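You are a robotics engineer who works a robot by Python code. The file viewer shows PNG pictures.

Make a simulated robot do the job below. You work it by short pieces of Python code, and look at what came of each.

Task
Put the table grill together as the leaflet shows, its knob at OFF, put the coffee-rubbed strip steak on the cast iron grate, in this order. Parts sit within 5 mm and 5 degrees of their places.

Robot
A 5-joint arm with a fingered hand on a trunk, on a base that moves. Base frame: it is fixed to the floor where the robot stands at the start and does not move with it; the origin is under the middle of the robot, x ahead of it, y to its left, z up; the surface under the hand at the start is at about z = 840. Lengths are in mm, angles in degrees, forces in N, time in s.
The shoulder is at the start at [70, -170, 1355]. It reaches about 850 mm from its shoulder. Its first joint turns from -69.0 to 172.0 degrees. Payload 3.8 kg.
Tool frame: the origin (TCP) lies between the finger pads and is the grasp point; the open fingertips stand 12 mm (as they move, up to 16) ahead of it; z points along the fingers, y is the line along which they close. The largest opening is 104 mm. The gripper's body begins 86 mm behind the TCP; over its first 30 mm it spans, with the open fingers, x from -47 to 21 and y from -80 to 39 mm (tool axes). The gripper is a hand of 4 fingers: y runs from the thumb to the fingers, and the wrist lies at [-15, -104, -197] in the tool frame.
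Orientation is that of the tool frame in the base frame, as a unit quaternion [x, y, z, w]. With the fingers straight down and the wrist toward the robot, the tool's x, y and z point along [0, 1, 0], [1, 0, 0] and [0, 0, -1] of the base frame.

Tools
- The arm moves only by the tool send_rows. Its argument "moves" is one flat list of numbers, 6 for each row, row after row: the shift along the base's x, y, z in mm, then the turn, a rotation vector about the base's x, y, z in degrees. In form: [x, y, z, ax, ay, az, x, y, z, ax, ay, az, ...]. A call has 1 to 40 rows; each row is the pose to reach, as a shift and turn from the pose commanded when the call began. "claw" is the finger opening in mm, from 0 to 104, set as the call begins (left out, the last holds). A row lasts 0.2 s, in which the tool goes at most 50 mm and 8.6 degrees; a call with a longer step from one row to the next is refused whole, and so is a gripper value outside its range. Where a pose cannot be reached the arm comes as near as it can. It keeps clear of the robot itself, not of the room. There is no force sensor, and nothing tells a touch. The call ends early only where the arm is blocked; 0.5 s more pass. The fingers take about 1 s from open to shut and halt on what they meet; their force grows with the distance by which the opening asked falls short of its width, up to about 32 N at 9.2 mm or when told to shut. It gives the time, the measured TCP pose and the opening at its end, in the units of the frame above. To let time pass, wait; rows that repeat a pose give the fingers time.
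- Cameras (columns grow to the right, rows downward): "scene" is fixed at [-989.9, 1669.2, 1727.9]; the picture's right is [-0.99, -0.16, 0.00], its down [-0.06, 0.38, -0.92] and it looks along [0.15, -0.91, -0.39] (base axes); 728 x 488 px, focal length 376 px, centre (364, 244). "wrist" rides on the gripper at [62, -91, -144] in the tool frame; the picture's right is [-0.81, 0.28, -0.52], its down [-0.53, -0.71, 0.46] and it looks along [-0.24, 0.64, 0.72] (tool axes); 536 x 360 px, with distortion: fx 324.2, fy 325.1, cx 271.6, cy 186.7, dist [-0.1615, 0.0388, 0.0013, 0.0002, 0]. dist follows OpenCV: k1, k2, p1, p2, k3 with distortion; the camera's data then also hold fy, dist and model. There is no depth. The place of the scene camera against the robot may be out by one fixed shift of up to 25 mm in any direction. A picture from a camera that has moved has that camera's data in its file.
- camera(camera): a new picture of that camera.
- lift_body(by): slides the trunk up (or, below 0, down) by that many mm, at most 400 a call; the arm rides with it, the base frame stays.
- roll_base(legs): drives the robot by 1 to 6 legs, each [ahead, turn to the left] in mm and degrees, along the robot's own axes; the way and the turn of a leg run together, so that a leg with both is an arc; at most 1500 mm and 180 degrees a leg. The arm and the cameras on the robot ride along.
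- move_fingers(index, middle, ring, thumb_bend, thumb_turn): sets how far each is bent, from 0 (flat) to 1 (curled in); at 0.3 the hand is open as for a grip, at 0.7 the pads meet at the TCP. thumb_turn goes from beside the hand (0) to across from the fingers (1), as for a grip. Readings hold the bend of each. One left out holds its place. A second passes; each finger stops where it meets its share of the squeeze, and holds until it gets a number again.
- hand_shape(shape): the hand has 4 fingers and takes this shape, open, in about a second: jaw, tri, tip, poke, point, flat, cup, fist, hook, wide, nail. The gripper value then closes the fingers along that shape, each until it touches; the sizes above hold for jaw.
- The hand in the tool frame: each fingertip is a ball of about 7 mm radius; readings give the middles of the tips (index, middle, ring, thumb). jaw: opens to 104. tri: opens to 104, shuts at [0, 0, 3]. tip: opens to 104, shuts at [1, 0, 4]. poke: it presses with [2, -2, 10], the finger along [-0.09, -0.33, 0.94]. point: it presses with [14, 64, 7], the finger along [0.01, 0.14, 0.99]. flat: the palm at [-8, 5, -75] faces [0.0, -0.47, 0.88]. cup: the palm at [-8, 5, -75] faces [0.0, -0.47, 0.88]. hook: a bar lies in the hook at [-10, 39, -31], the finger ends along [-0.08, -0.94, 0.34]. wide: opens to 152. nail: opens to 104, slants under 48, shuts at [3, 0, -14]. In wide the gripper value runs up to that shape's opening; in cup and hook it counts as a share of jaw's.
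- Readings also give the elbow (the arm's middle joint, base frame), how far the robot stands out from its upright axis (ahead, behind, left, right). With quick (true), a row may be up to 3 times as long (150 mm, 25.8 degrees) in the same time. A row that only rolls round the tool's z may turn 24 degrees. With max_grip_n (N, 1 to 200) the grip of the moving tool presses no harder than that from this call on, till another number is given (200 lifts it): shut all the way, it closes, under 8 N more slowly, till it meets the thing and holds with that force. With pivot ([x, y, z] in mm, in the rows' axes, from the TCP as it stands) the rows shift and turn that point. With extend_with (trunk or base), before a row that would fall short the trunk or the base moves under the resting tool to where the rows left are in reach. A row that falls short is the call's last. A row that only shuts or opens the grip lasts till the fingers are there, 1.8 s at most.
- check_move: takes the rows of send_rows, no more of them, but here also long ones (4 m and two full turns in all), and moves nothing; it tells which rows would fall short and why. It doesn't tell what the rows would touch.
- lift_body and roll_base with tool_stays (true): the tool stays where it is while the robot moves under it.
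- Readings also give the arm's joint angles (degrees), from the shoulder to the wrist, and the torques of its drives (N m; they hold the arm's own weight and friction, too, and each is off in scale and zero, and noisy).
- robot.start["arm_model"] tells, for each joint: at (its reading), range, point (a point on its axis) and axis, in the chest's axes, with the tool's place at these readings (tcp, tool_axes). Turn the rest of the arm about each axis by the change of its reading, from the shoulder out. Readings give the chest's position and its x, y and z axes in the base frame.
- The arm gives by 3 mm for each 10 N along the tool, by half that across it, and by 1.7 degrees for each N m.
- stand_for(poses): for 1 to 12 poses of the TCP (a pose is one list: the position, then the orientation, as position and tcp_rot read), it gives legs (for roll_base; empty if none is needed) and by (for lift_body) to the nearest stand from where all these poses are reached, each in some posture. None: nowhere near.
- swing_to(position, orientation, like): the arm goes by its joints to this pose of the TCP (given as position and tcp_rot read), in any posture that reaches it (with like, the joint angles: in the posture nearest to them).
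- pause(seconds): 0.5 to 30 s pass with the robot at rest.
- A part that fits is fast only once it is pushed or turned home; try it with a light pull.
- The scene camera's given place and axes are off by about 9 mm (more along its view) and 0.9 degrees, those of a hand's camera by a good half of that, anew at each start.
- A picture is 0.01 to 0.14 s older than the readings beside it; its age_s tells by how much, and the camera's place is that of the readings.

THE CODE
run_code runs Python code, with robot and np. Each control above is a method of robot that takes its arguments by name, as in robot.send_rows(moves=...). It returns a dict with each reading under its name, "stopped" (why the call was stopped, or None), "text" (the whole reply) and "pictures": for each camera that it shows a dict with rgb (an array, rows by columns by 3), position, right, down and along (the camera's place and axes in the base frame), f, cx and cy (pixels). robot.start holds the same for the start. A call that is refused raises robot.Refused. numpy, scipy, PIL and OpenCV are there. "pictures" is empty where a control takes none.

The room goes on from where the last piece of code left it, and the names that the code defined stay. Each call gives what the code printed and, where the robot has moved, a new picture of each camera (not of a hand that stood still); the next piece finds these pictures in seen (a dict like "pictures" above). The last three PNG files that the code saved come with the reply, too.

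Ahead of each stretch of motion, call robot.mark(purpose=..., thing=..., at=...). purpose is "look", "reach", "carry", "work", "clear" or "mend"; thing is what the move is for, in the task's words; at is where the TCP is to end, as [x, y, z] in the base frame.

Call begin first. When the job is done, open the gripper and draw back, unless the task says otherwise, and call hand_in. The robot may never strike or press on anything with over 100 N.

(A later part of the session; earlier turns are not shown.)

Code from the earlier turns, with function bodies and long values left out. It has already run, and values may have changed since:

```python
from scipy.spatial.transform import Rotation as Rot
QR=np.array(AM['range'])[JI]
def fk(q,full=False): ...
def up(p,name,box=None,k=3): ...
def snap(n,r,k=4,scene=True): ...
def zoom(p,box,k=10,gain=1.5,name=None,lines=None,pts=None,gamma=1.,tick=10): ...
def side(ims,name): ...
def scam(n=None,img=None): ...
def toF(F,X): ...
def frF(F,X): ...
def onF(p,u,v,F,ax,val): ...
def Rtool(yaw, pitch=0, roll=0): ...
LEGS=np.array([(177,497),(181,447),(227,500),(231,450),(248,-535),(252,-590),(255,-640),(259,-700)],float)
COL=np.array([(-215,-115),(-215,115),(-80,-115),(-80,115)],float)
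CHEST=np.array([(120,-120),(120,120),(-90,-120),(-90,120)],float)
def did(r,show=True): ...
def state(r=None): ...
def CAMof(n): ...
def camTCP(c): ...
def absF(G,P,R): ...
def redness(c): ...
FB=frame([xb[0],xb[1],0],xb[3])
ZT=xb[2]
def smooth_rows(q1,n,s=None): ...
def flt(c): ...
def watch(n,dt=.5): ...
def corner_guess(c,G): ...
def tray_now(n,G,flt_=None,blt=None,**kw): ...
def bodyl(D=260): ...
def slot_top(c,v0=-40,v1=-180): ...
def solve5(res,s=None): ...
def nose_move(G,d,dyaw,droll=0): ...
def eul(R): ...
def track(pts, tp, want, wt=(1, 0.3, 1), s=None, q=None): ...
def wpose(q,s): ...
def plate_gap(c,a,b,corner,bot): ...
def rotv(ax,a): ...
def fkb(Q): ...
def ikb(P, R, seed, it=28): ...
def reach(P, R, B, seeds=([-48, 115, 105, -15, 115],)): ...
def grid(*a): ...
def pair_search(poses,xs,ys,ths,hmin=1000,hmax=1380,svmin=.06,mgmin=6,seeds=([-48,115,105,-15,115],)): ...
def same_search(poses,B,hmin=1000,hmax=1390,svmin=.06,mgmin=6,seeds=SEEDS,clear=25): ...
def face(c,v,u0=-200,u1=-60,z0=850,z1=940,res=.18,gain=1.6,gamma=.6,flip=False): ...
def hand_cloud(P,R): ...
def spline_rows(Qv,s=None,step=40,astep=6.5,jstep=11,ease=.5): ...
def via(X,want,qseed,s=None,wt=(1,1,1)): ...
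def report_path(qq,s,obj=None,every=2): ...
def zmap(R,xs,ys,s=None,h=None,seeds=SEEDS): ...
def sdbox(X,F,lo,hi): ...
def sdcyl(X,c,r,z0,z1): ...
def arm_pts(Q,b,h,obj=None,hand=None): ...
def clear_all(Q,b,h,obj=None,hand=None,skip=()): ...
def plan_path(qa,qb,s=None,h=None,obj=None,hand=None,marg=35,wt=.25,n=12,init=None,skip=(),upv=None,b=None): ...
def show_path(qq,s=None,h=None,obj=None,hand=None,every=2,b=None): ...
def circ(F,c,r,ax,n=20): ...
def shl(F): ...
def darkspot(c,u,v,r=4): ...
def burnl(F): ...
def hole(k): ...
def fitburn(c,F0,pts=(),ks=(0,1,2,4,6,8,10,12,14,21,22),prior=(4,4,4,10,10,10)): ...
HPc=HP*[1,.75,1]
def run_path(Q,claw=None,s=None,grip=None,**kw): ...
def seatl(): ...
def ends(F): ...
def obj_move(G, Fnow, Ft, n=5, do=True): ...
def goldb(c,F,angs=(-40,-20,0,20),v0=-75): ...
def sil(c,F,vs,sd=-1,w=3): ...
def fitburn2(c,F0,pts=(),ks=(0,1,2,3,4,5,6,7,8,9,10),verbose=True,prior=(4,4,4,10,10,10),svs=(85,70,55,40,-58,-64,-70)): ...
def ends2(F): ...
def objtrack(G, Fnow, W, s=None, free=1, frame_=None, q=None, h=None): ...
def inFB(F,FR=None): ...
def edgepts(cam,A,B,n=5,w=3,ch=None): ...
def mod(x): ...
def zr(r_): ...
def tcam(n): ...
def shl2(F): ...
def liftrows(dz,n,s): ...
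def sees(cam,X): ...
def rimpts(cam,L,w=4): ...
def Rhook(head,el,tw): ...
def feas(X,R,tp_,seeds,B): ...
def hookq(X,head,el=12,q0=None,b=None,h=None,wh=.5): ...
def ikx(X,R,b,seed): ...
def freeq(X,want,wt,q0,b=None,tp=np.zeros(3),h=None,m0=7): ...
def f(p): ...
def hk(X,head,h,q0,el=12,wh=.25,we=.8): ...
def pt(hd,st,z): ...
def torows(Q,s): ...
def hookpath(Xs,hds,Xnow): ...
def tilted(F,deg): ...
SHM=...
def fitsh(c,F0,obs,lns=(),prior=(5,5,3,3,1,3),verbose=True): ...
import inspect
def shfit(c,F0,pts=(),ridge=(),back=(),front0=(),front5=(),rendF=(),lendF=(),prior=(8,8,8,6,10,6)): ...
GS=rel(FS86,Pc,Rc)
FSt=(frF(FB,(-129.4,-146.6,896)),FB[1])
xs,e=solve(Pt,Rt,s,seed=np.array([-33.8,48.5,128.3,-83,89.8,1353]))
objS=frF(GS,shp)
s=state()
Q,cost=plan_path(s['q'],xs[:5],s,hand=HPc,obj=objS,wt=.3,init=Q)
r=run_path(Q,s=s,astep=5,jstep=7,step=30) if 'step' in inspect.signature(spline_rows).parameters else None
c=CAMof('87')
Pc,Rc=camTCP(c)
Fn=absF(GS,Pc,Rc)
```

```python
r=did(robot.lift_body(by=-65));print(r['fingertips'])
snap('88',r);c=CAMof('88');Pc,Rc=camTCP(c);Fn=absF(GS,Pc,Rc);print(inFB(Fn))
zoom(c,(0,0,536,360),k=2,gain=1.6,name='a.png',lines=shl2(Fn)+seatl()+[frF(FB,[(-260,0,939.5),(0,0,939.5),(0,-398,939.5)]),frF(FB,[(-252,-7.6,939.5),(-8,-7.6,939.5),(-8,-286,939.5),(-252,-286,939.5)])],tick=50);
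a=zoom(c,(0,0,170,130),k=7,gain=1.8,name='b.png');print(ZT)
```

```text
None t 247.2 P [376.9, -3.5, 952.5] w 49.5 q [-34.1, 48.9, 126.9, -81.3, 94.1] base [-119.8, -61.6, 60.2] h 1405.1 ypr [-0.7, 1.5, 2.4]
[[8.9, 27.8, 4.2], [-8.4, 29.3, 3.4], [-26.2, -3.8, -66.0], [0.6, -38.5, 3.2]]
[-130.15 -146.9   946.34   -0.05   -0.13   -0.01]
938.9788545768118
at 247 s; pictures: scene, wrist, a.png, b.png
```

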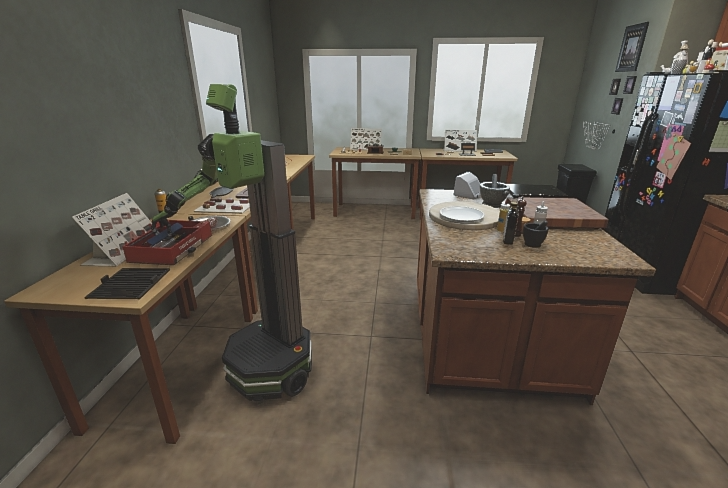

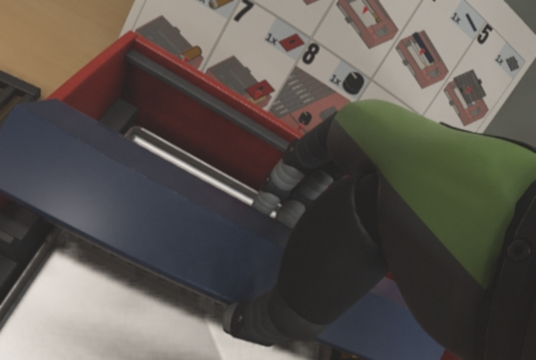

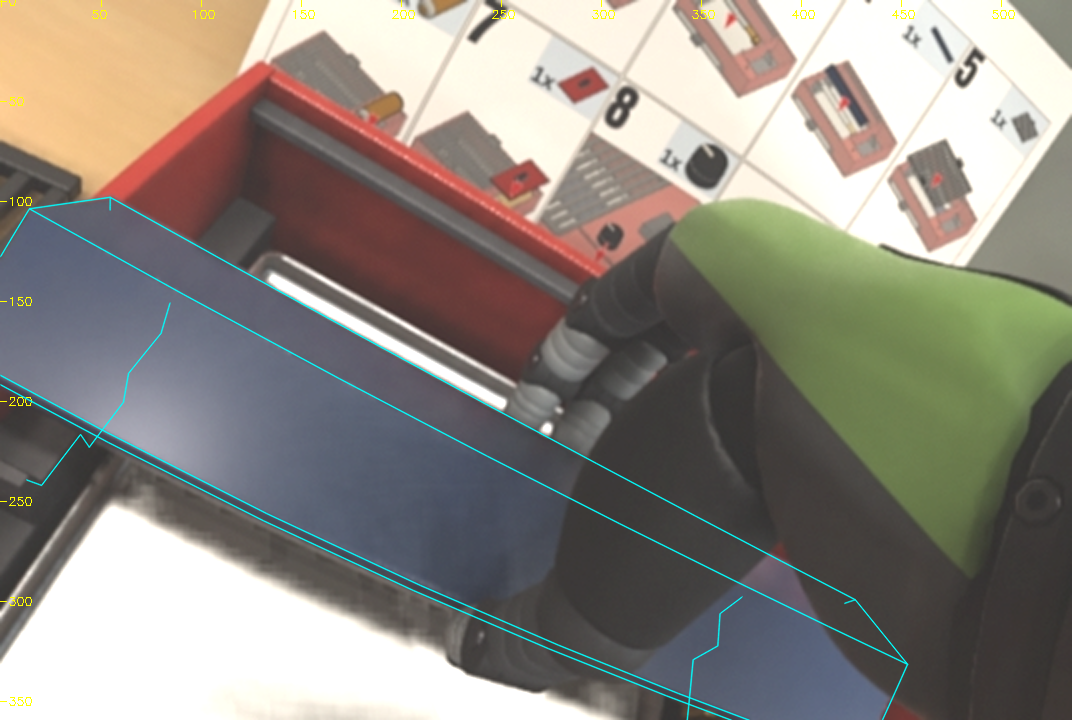

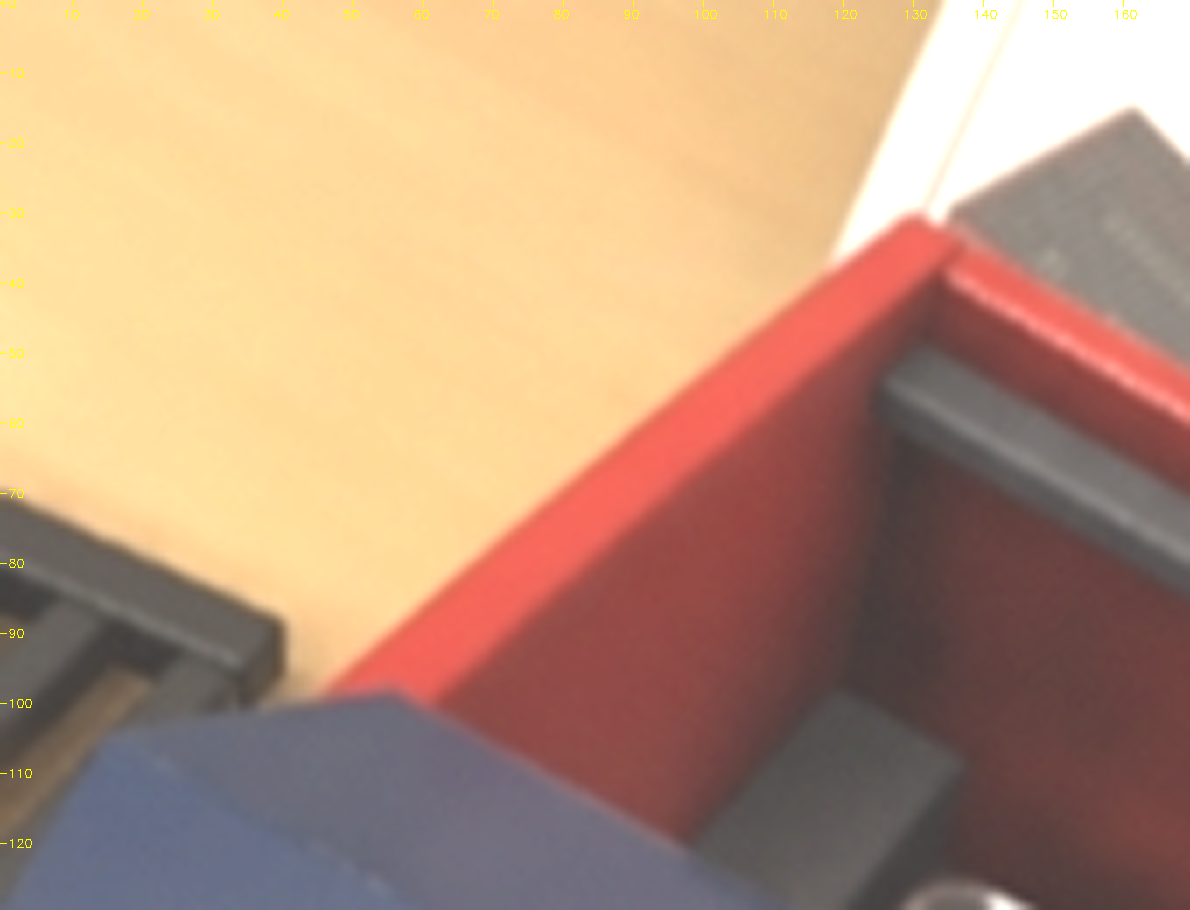

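```python
for p_ in [(62,100.5),(100,67),(133.8,38),(46.5,98.5),(130.5,29.5)]: print(p_,onF(c,*p_,FB,2,939.2))
print('LB',onF(c,55.5,97.9,FB,2,951.4),toF(FB,frF(Fn,SHM['LB'])),'LR',onF(c,14.6,104.6,FB,2,970.9),toF(FB,frF(Fn,SHM['LR'])))
a=zoom(c,(360,250,480,360),k=8,gain=2.2,name='a.png',lines=[frF(FB,[(-252,-286,939.2),(-100,-286,939.2)]),frF(FB,[(-252,-294,939.2),(-100,-294,939.2)]),frF(FB,[(-100,-286,939.2),(-8,-286,939.2)])])
sc=scam('88');zoom(sc,(115,195,225,275),k=10,gain=1.8,name='b.png');
```

```text
(62, 100.5) [-91.1   -6.72 939.2 ]
(100, 67) [-51.19  -6.75 939.2 ]
(133.8, 38) [ -5.75  -6.25 939.2 ]
(46.5, 98.5) [-95.34   0.63 939.2 ]
(130.5, 29.5) [  1.47   0.96 939.2 ]
LB [-101.15   -9.47  951.4 ] [-101.33   -9.42  951.14] LR [-130.47   -9.55  970.9 ] [-130.03   -9.35  970.63]
at 247 s; pictures: a.png, b.png
```

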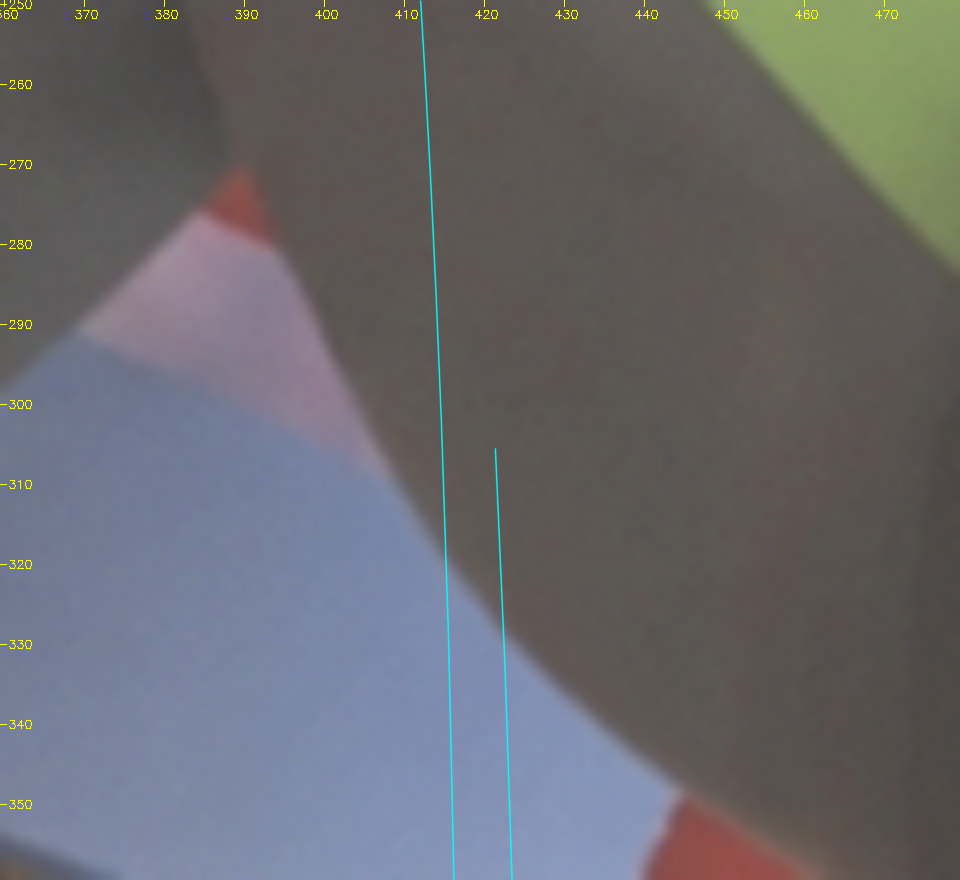

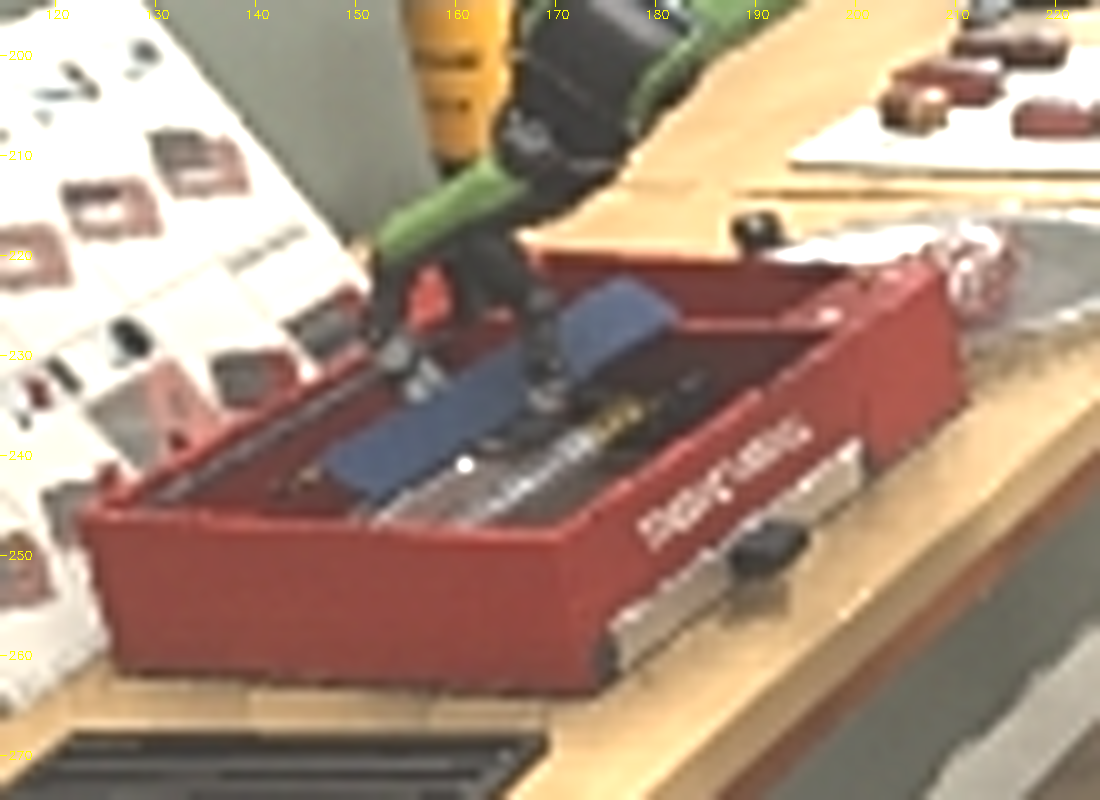

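```python
r=did(robot.lift_body(by=-22));zr(r)
snap('89',r,scene=False);c=CAMof('89');Pc,Rc=camTCP(c);Fn=absF(GS,Pc,Rc);print(inFB(Fn))
zoom(c,(0,0,536,360),k=2,gain=1.6,name='a.png',lines=shl2(Fn)+seatl(),tick=50);
```

```text
None t 248.1 P [377.6, -3.3, 930.0] w 49.5 q [-34.3, 48.9, 126.7, -81.0, 94.2] base [-119.8, -61.6, 60.2] h 1384.8 ypr [-0.6, 1.4, 2.4]
q [-34.3  48.9 126.7 -81.   94.2] h 1384.8 z 930.0 fk z-h -453.7 torq [0.32 8.57 4.85 0.14 0.03] tips [[8.9, 27.8, 4.2], [-8.4, 29.3, 3.4], [-26.2, -3.8, -66.0], [0.6, -38.5, 3.2]] 49.5
[-129.84 -147.5   924.1    -0.01   -0.03    0.09]
at 248 s; pictures: scene, wrist, a.png
```

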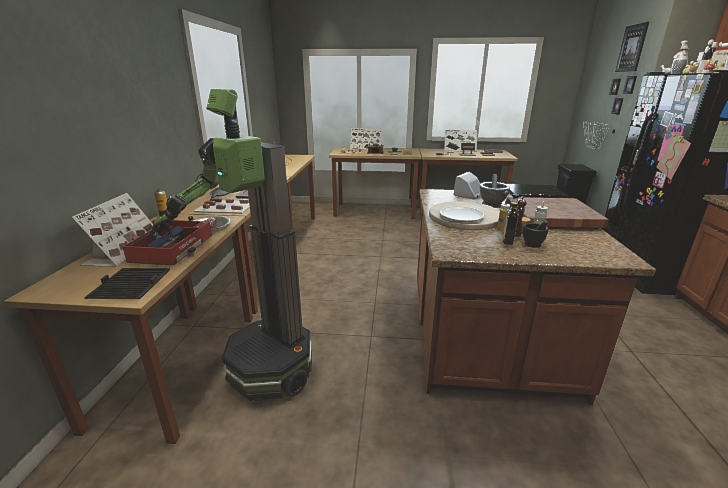

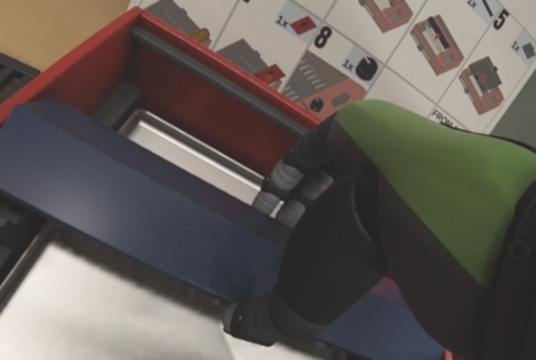

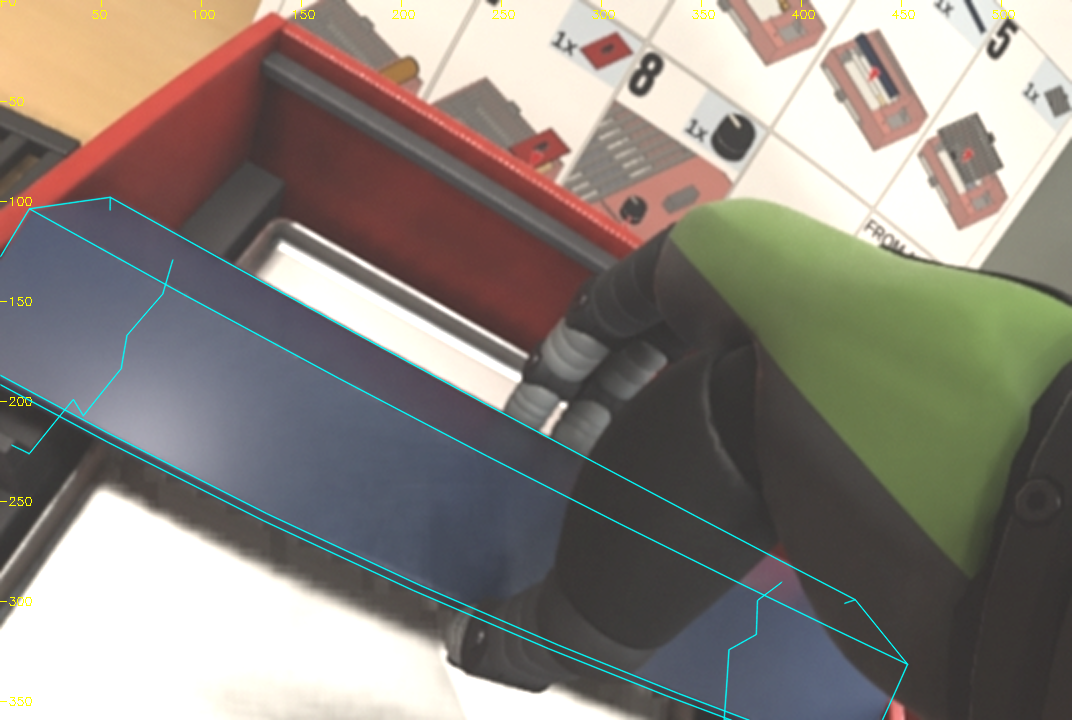

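```python
r=did(robot.lift_body(by=-27));zr(r)
snap('90',r,scene=False);c=CAMof('90');Pc,Rc=camTCP(c);Fn=absF(GS,Pc,Rc);print(inFB(Fn))
zoom(c,(0,0,536,360),k=2,gain=1.8,gamma=.8,name='a.png',lines=shl2(Fn)+seatl(),tick=50);
zoom(c,(0,60,130,240),k=6,gain=2.2,gamma=.7,name='b.png');
```

```text
None t 249.1 P [375.2, -2.9, 904.0] w 49.9 q [-34.1, 48.9, 127.0, -81.5, 94.1] base [-119.8, -61.6, 60.2] h 1355.5 ypr [-0.7, 1.5, 2.2]
q [-34.1  48.9 127.  -81.5  94.1] h 1355.5 z 904.0 fk z-h -451.8 torq [-0.24  7.86  4.33  0.15 -0.04] tips [[8.9, 27.8, 4.2], [-8.4, 29.3, 3.4], [-26.2, -3.8, -66.0], [0.6, -38.5, 3.2]] 49.9
[-131.66 -146.62  897.71   -0.1    -0.23   -0.07]
at 249 s; pictures: scene, wrist, a.png, b.png
```

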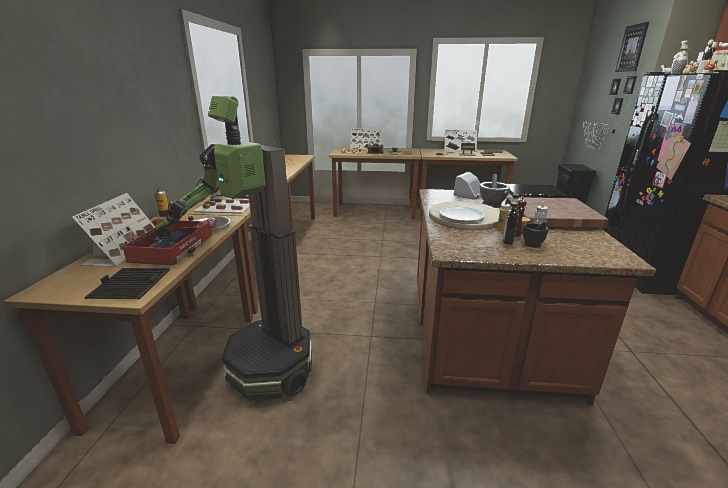

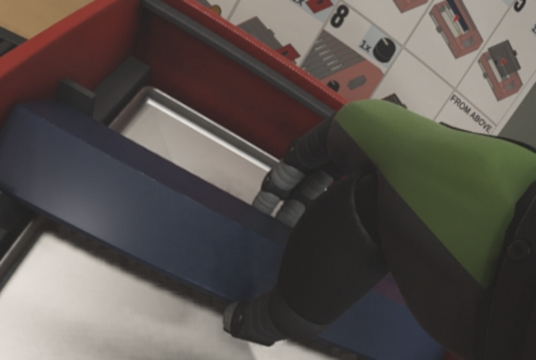

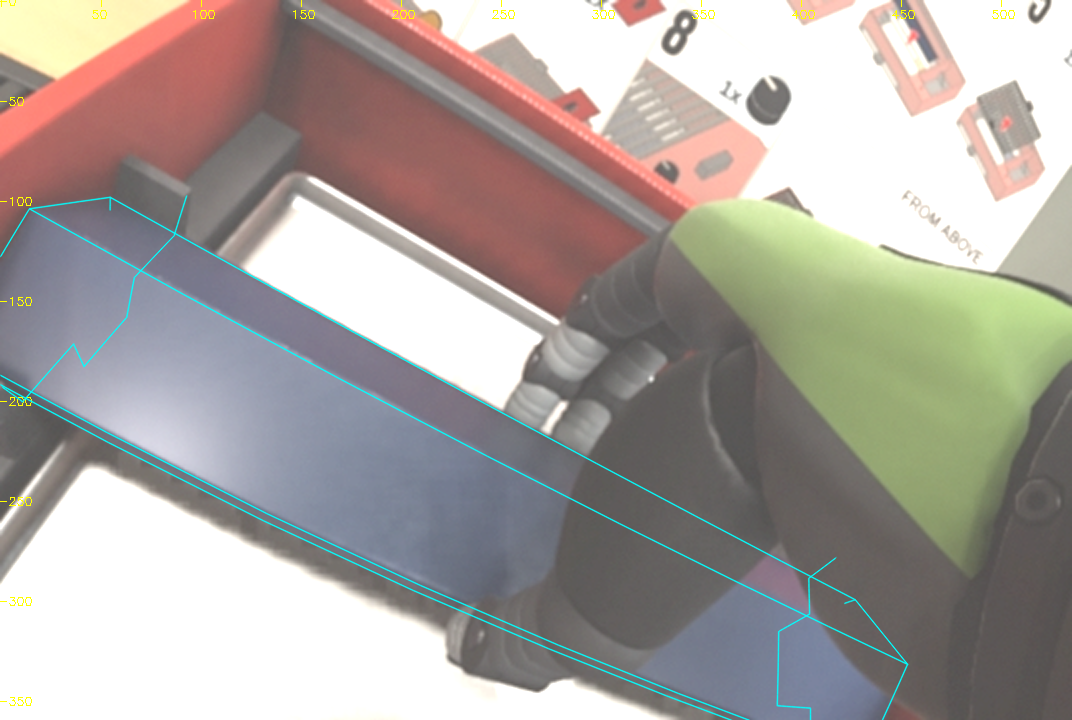

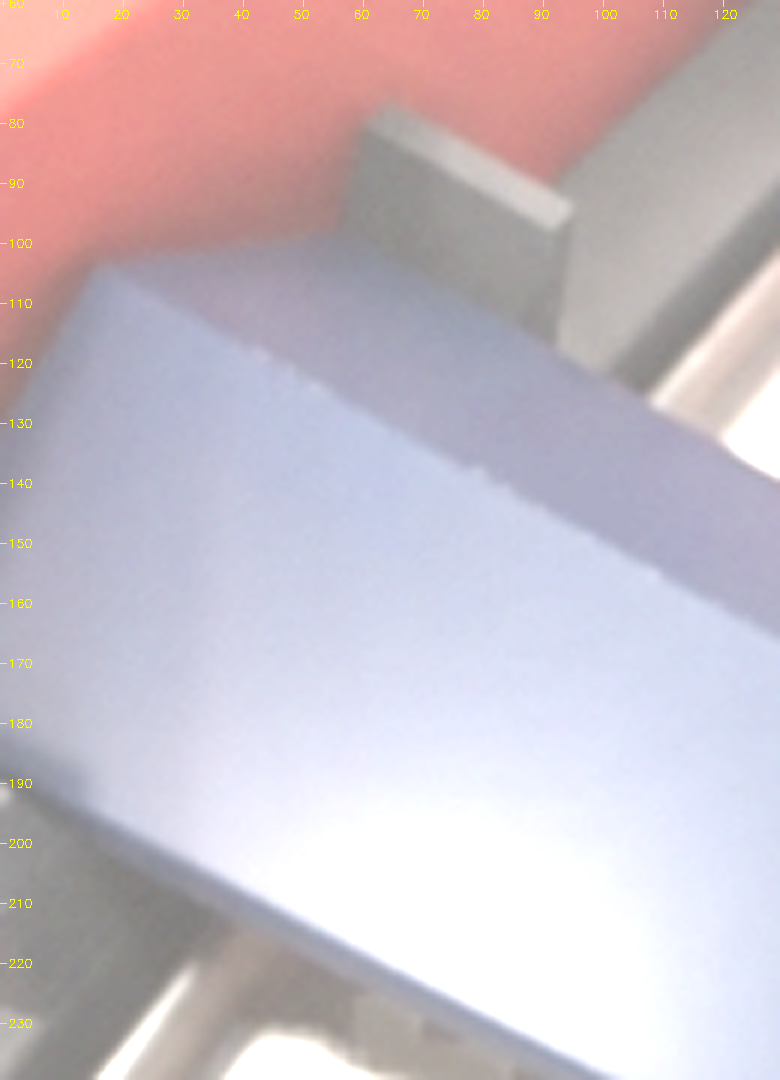

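```python
r=did(robot.lift_body(by=-3));zr(r)
snap('91',r,scene=False);c=CAMof('91');Pc,Rc=camTCP(c);Fn=absF(GS,Pc,Rc);print(inFB(Fn))
a=zoom(c,(0,60,130,240),k=5,gain=2.2,gamma=.7,lines=shl2(Fn))
robot.mark(purpose='clear',thing='heat shield',at=[376,-3,1020])
r=did(robot.send_rows(moves=[0,0,0,0,0,0]*2,claw=76,max_grip_n=200));zr(r)
snap('92',r,scene=False);c=CAMof('92')
b=zoom(c,(0,60,130,240),k=5,gain=2.2,gamma=.7,lines=shl2(Fn));side([a,b],'b.png')
zoom(c,(0,0,536,360),k=2,gain=1.8,gamma=.8,name='a.png',lines=shl2(FSt),tick=50);
```

```text
None t 249.8 P [375.9, -1.3, 903.7] w 49.7 q [-34.1, 48.9, 127.3, -81.8, 94.2] base [-119.8, -61.6, 60.2] h 1352.4 ypr [-0.8, 1.6, 2.4]
q [-34.1  48.9 127.3 -81.8  94.2] h 1352.4 z 903.7 fk z-h -450.7 torq [-2.28  7.13  3.54  0.42 -0.01] tips [[9.2, 29.8, 3.5], [-9.0, 30.1, 4.1], [-26.2, -3.8, -66.0], [0.7, -38.0, 3.2]] 49.7
[-130.93 -146.11  896.92   -0.15   -0.07   -0.08]
None t 251.2 P [376.4, -3.0, 899.9] w 74.7 q [-34.3, 48.9, 126.8, -81.1, 94.2] base [-119.8, -61.6, 60.2] h 1352.3 ypr [-0.7, 1.3, 2.4]
q [-34.3  48.9 126.8 -81.1  94.2] h 1352.3 z 899.9 fk z-h -453.3 torq [-0.09  9.16  4.86  0.04  0.05] tips [[9.1, 45.1, 4.7], [-9.3, 45.0, 4.2], [-25.3, -6.8, -55.6], [-0.4, -45.3, 3.2]] 74.7
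at 251 s; pictures: scene, wrist, b.png, a.png
```

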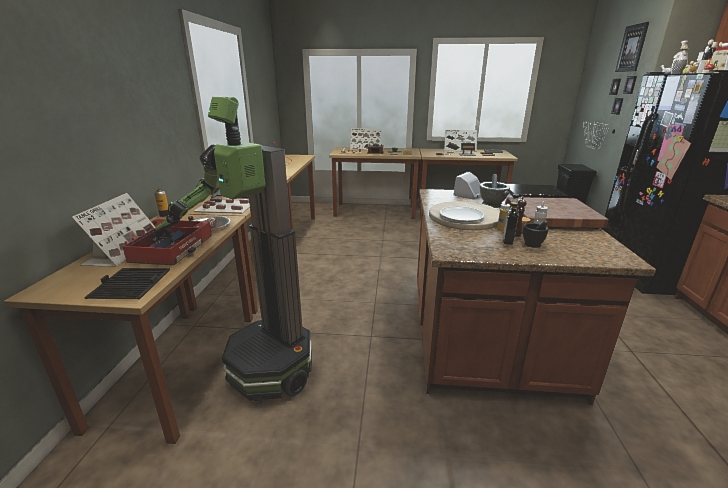

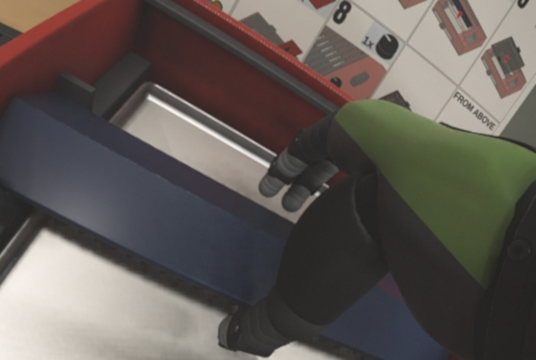

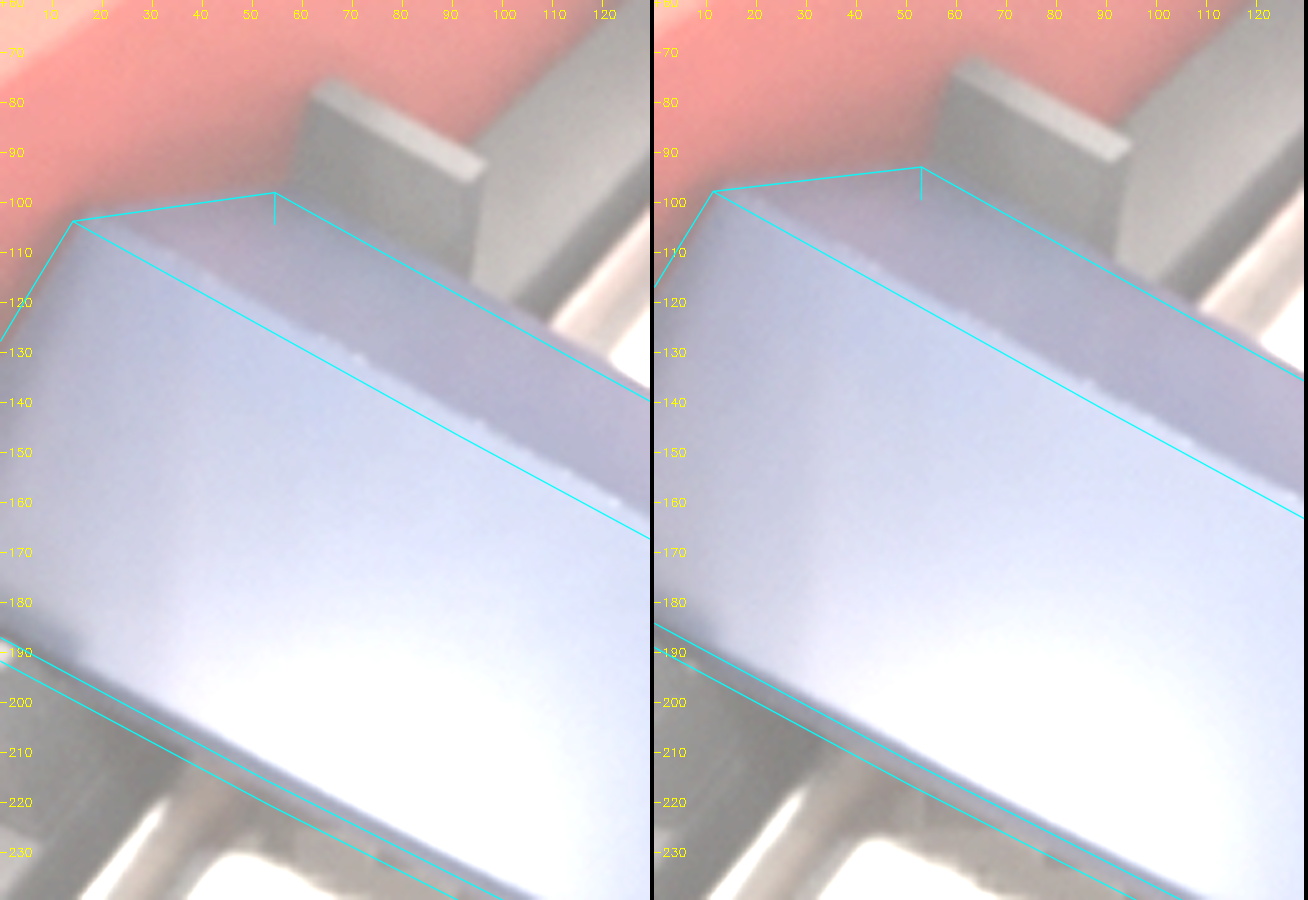

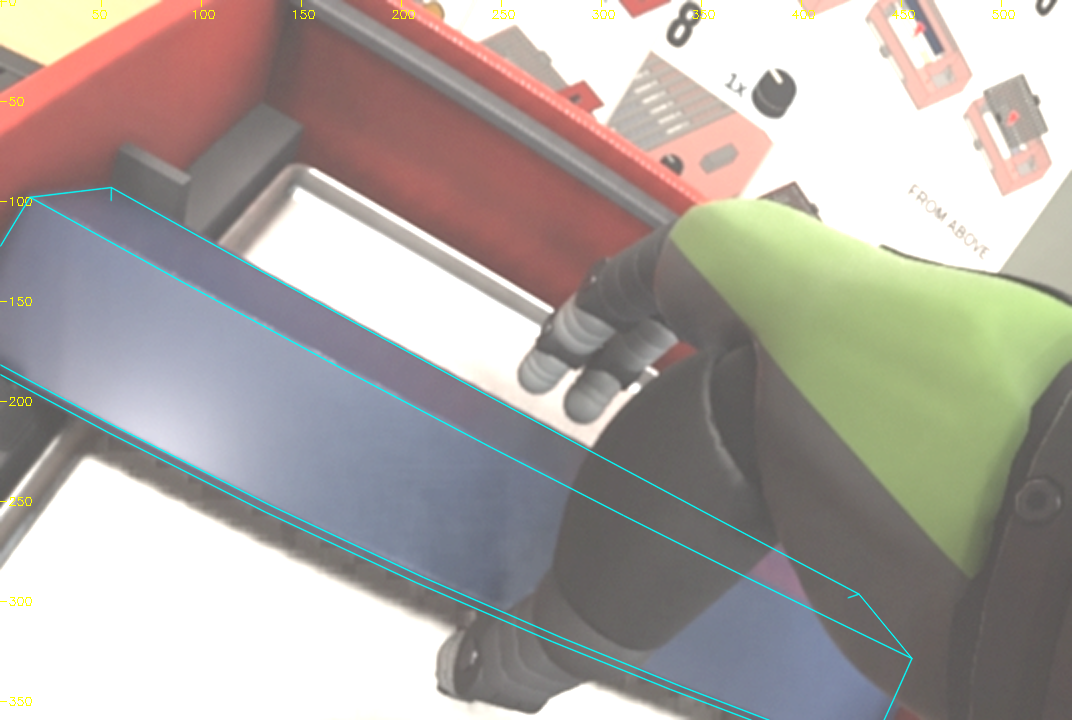

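```python
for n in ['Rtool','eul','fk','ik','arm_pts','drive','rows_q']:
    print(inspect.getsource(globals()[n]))
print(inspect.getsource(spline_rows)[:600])
print(robot.start['arm_model'])
print(Rtool(0,20,0))
print(COL,CHEST,LEGS)
```

```text
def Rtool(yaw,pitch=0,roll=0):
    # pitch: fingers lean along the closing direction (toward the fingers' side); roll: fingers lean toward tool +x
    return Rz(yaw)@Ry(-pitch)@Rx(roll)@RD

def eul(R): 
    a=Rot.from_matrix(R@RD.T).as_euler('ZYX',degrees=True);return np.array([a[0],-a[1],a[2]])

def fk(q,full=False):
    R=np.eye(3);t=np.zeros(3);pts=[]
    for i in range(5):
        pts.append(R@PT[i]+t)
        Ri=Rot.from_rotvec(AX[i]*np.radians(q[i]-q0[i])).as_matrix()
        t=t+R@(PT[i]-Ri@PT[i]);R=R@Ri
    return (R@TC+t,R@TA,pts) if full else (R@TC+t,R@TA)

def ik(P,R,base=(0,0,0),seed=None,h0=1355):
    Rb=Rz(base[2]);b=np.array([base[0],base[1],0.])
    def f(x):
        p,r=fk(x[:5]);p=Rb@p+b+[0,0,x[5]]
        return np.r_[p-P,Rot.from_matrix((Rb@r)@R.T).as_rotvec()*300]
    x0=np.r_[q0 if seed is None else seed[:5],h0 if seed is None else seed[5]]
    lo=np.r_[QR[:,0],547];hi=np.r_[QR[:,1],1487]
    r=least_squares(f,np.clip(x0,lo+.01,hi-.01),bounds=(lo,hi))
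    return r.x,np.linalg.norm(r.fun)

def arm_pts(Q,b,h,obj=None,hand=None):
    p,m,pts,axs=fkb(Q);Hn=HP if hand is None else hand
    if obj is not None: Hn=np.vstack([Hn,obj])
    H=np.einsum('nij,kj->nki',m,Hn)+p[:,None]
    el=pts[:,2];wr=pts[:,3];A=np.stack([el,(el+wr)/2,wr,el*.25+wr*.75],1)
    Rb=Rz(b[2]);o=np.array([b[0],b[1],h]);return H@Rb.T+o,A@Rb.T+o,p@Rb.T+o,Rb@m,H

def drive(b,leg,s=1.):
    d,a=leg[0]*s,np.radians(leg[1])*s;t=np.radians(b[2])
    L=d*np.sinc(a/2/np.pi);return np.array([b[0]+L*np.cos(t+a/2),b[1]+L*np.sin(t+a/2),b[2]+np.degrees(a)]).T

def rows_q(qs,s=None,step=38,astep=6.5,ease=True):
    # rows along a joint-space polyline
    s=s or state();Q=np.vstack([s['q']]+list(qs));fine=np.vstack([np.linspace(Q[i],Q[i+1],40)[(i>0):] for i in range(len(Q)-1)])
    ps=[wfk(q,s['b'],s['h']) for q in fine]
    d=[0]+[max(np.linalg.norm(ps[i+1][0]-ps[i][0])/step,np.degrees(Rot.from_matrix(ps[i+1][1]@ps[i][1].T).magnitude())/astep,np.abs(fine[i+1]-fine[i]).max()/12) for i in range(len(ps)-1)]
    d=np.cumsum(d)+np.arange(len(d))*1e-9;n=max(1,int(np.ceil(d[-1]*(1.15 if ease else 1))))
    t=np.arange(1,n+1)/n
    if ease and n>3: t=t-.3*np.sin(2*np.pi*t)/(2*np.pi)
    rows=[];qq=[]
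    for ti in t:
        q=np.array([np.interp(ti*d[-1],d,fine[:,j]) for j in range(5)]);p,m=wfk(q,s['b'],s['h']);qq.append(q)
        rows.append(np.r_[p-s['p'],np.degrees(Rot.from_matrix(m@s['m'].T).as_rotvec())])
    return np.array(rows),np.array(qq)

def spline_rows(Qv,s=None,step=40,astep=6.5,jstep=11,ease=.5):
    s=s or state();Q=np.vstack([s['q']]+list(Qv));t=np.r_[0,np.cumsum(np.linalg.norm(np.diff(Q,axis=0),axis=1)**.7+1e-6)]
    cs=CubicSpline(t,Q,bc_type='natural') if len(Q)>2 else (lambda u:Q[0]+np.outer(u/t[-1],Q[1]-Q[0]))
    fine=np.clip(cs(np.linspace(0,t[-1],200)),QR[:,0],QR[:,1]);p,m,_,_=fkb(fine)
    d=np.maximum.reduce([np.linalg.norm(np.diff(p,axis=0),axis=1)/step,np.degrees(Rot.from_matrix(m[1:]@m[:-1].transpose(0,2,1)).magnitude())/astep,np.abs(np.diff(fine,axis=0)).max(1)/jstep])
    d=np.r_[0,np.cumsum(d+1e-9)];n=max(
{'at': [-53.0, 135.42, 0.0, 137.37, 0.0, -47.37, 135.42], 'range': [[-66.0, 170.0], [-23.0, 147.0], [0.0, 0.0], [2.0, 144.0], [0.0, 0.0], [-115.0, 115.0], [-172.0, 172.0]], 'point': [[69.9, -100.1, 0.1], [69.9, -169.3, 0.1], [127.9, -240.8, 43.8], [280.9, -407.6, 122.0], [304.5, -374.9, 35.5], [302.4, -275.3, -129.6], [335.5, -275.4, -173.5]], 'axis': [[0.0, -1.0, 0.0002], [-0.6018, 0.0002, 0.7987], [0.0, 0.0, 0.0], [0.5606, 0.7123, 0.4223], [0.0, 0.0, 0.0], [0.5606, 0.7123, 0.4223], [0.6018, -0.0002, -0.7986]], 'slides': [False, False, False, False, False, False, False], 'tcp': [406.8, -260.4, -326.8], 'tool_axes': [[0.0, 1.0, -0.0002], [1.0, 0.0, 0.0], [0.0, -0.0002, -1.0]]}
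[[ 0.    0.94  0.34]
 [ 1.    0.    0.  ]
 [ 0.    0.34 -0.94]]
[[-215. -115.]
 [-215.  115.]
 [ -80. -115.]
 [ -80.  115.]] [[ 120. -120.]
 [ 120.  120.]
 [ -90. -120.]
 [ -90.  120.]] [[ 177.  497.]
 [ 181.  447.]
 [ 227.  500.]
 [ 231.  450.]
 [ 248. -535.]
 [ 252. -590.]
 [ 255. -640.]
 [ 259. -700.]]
at 251 s; pictures: none, as the robot has not moved
```

```python
from scipy.optimize import least_squares
def planarq(x,z,pitch,seed=None):
    # TCP at x,z from the chest origin; returns joints and lateral place
    def f(q):
        p,m=fk(q);return np.r_[p[0]-x,p[2]-z,Rot.from_matrix(m@Rtool(0,pitch,0).T).as_rotvec()*300]
    r_=least_squares(f,np.array([-20,0,90,-30,0.]) if seed is None else seed,bounds=(QR[:,0],QR[:,1]));return r_.x,fk(r_.x)[0][1],np.linalg.norm(r_.fun)
def tab_pose(th,hx,hz,over=0,zg=20,L=233.5):
    t=np.radians(th);d=L-over
    return hx-d*np.cos(t)+zg*np.sin(t),hz+d*np.sin(t)+zg*np.cos(t)
for name,hx,hz,ov,BX,HS in(('pick',449,840,0,(-170,),(1250,1350,1420,1480)),('place',500,939.5,10,(-100,-50,0),(1400,1480))):
    for bx in BX:
        for h in HS:
            print(name,bx,h);sd=None
            for th,pit in((0,10),(15,5),(30,-8),(45,-23),(60,-38),(75,-53),(81,-65)):
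                x,z=tab_pose(th,hx,hz,ov);q,y,e=planarq(x-bx,z-h,pit);print('   ',th,round(x),round(z),q.round(),round(y,1),round(e,1))
```

```text
pick -170 1250
    0 216 860 [-19.  -0. 139. -73.  -0.] -154.3 0.0
    15 229 920 [ -4.  -0. 144. -98.  -0.] -154.2 2.5
    30 257 974 [  12.   -0.  137. -115.   -0.] -152.3 36.7
    45 298 1019 [  26.   -1.  115. -115.    0.] -142.2 105.7
    60 350 1052 [  75.  -23.   32. -115.   22.] 88.8 67.0
    75 408 1071 [  86.  -14.   13. -115.   13.] -18.7 16.1
    81 432 1074 [  90.    0.    2. -115.    0.] -155.8 37.6
pick -170 1350
    0 216 860 [-23.  -0. 121. -51.  -0.] -154.3 0.0
    15 229 920 [-15.  -0. 130. -73.  -0.] -154.3 0.0
    30 257 974 [   4.   -0.  129. -104.   -0.] -154.3 0.0
    45 298 1019 [  21.   -0.  112. -115.   -0.] -151.7 34.6
    60 350 1052 [  46.   -5.   70. -115.    3.] -98.8 65.6
    75 408 1071 [  74.  -14.   19. -109.   14.] -10.1 0.0
    81 432 1074 [  77.    0.   11. -112.    0.] -154.8 40.2
pick -170 1420
    0 216 860 [-22.  -0. 106. -37.  -0.] -154.3 0.0
    15 229 920 [-18.  -0. 118. -58.  -0.] -154.3 0.0
    30 257 974 [ -2.  -0. 120. -88.  -0.] -154.3 0.0
    45 298 1019 [  17.   -0.  107. -111.    0.] -154.3 0.0
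    60 350 1052 [  37.   -0.   78. -115.    0.] -152.3 18.6
    75 408 1071 [  64.   -0.   26. -107.    0.] -154.2 0.0
    81 432 1074 [  71.    0.   11. -105.    0.] -154.2 50.9
pick -170 1480
    0 216 860 [-19.  -0.  92. -26.  -0.] -154.3 0.0
    15 229 920 [-18.  -0. 105. -46.  -0.] -154.3 0.0
    30 257 974 [ -5.  -0. 110. -76.  -0.] -154.3 0.0
    45 298 1019 [ 13.  -0. 100. -99.   0.] -154.3 0.0
    60 350 1052 [  33.   -0.   75. -109.    0.] -154.3 0.0
    75 408 1071 [ 66.   0.  11. -92.   0.] -154.3 9.2
    81 432 1074 [ 67.  -0.  11. -98.   1.] -153.9 64.2
place -100 1400
    0 276 960 [-24.  -0. 132. -61.  -0.] -154.3 0.0
    15 289 1017 [-13.  -0. 139. -84.  -0.] -154.3 0.0
    30 316 1069 [   8.   -0.  135. -114.    0.] -154.3 0.0
    45 356 1112 [  20.   -1.  117. -115.    0.] -148.4 69.6
    60 406 1143 [  63.  -23.   44. -115.   21.] 93.4 76.6
    75 461 1161 [  74.  -20.   25. -115.   20.] 49.0 0.9
    81 485 1163 [  82.    0.    8. -115.    0.] -155.2 22.4
place -100 1480
    0 276 960 [-25.  -0. 116. -44.  -0.] -154.2 0.0
    15 289 1017 [-19.  -0. 126. -65.  -0.] -154.3 0.0
    30 316 1069 [ -1.  -0. 126. -96.  -0.] -154.3 0.0
    45 356 1112 [  17.   -0.  113. -115.   -0.] -153.6 10.8
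    60 406 1143 [  37.   -1.   80. -115.    0.] -145.8 49.4
    75 461 1161 [  62.   -7.   37. -115.    6.] -82.9 10.0
    81 485 1163 [  73.    0.   11. -109.    0.] -154.6 31.6
place -50 1400
    0 276 960 [-34.  -0. 137. -56.  -0.] -154.2 0.0
    15 289 1017 [-23.  -0. 144. -79.  -0.] -153.5 8.8
    30 316 1069 [   0.   -0.  144. -115.   -0.] -154.0 4.8
    45 356 1112 [  10.   -1.  129. -115.   -0.] -148.3 82.9
    60 406 1143 [  61.  -23.   45. -115.   20.] 93.2 113.9
    75 461 1161 [  74.  -23.   22. -115.   23.] 81.2 32.2
    81 485 1163 [  83.   -0.    2. -115.    0.] -150.1 18.2
place -50 1480
    0 276 960 [-33.  -0. 120. -40.  -0.] -154.1 0.0
    15 289 1017 [-28.  -0. 132. -61.  -0.] -154.3 0.0
    30 316 1069 [-10.  -0. 135. -96.  -0.] -154.3 0.0
    45 356 1112 [   8.   -0.  123. -115.   -0.] -152.9 23.0
    60 406 1143 [  26.   -1.   95. -115.    0.] -142.2 76.8
    75 461 1161 [  72.  -23.   10. -101.   23.] 88.0 22.3
    81 485 1163 [  68.   -9.   19. -115.    9.] -61.7 5.5
place 0 1400
    0 276 960 [-44.   0. 140. -49.   0.] -155.6 0.0
    15 289 1017 [-39. -23. 144. -61. -23.] -94.5 34.4
    30 316 1069 [  -3.   -0.  144. -115.   -0.] -152.1 41.0
    45 356 1112 [  -1.   -1.  141. -115.   -0.] -148.9 89.1
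    60 406 1143 [  15.   -4.  116. -115.    1.] -125.8 155.3
    75 461 1161 [  75.  -23.   18. -115.   22.] 76.6 76.0
    81 485 1163 [  79.  -23.    8. -115.   22.] 64.2 46.1
place 0 1480
    0 276 960 [-42.  -1. 123. -34.  -1.] -151.8 0.0
    15 289 1017 [-38.  -0. 136. -56.  -0.] -154.2 0.0
    30 316 1069 [-19.  -0. 142. -94.  -0.] -154.3 0.0
    45 356 1112 [  -1.   -0.  133. -115.   -0.] -152.7 29.0
    60 406 1143 [  14.   -1.  111. -115.    0.] -143.3 94.6
    75 461 1161 [  59.  -23.   35. -115.   22.] 90.2 58.3
    81 485 1163 [  65.  -23.   22. -115.   23.] 81.1 10.4
at 251 s; pictures: none, as the robot has not moved
```

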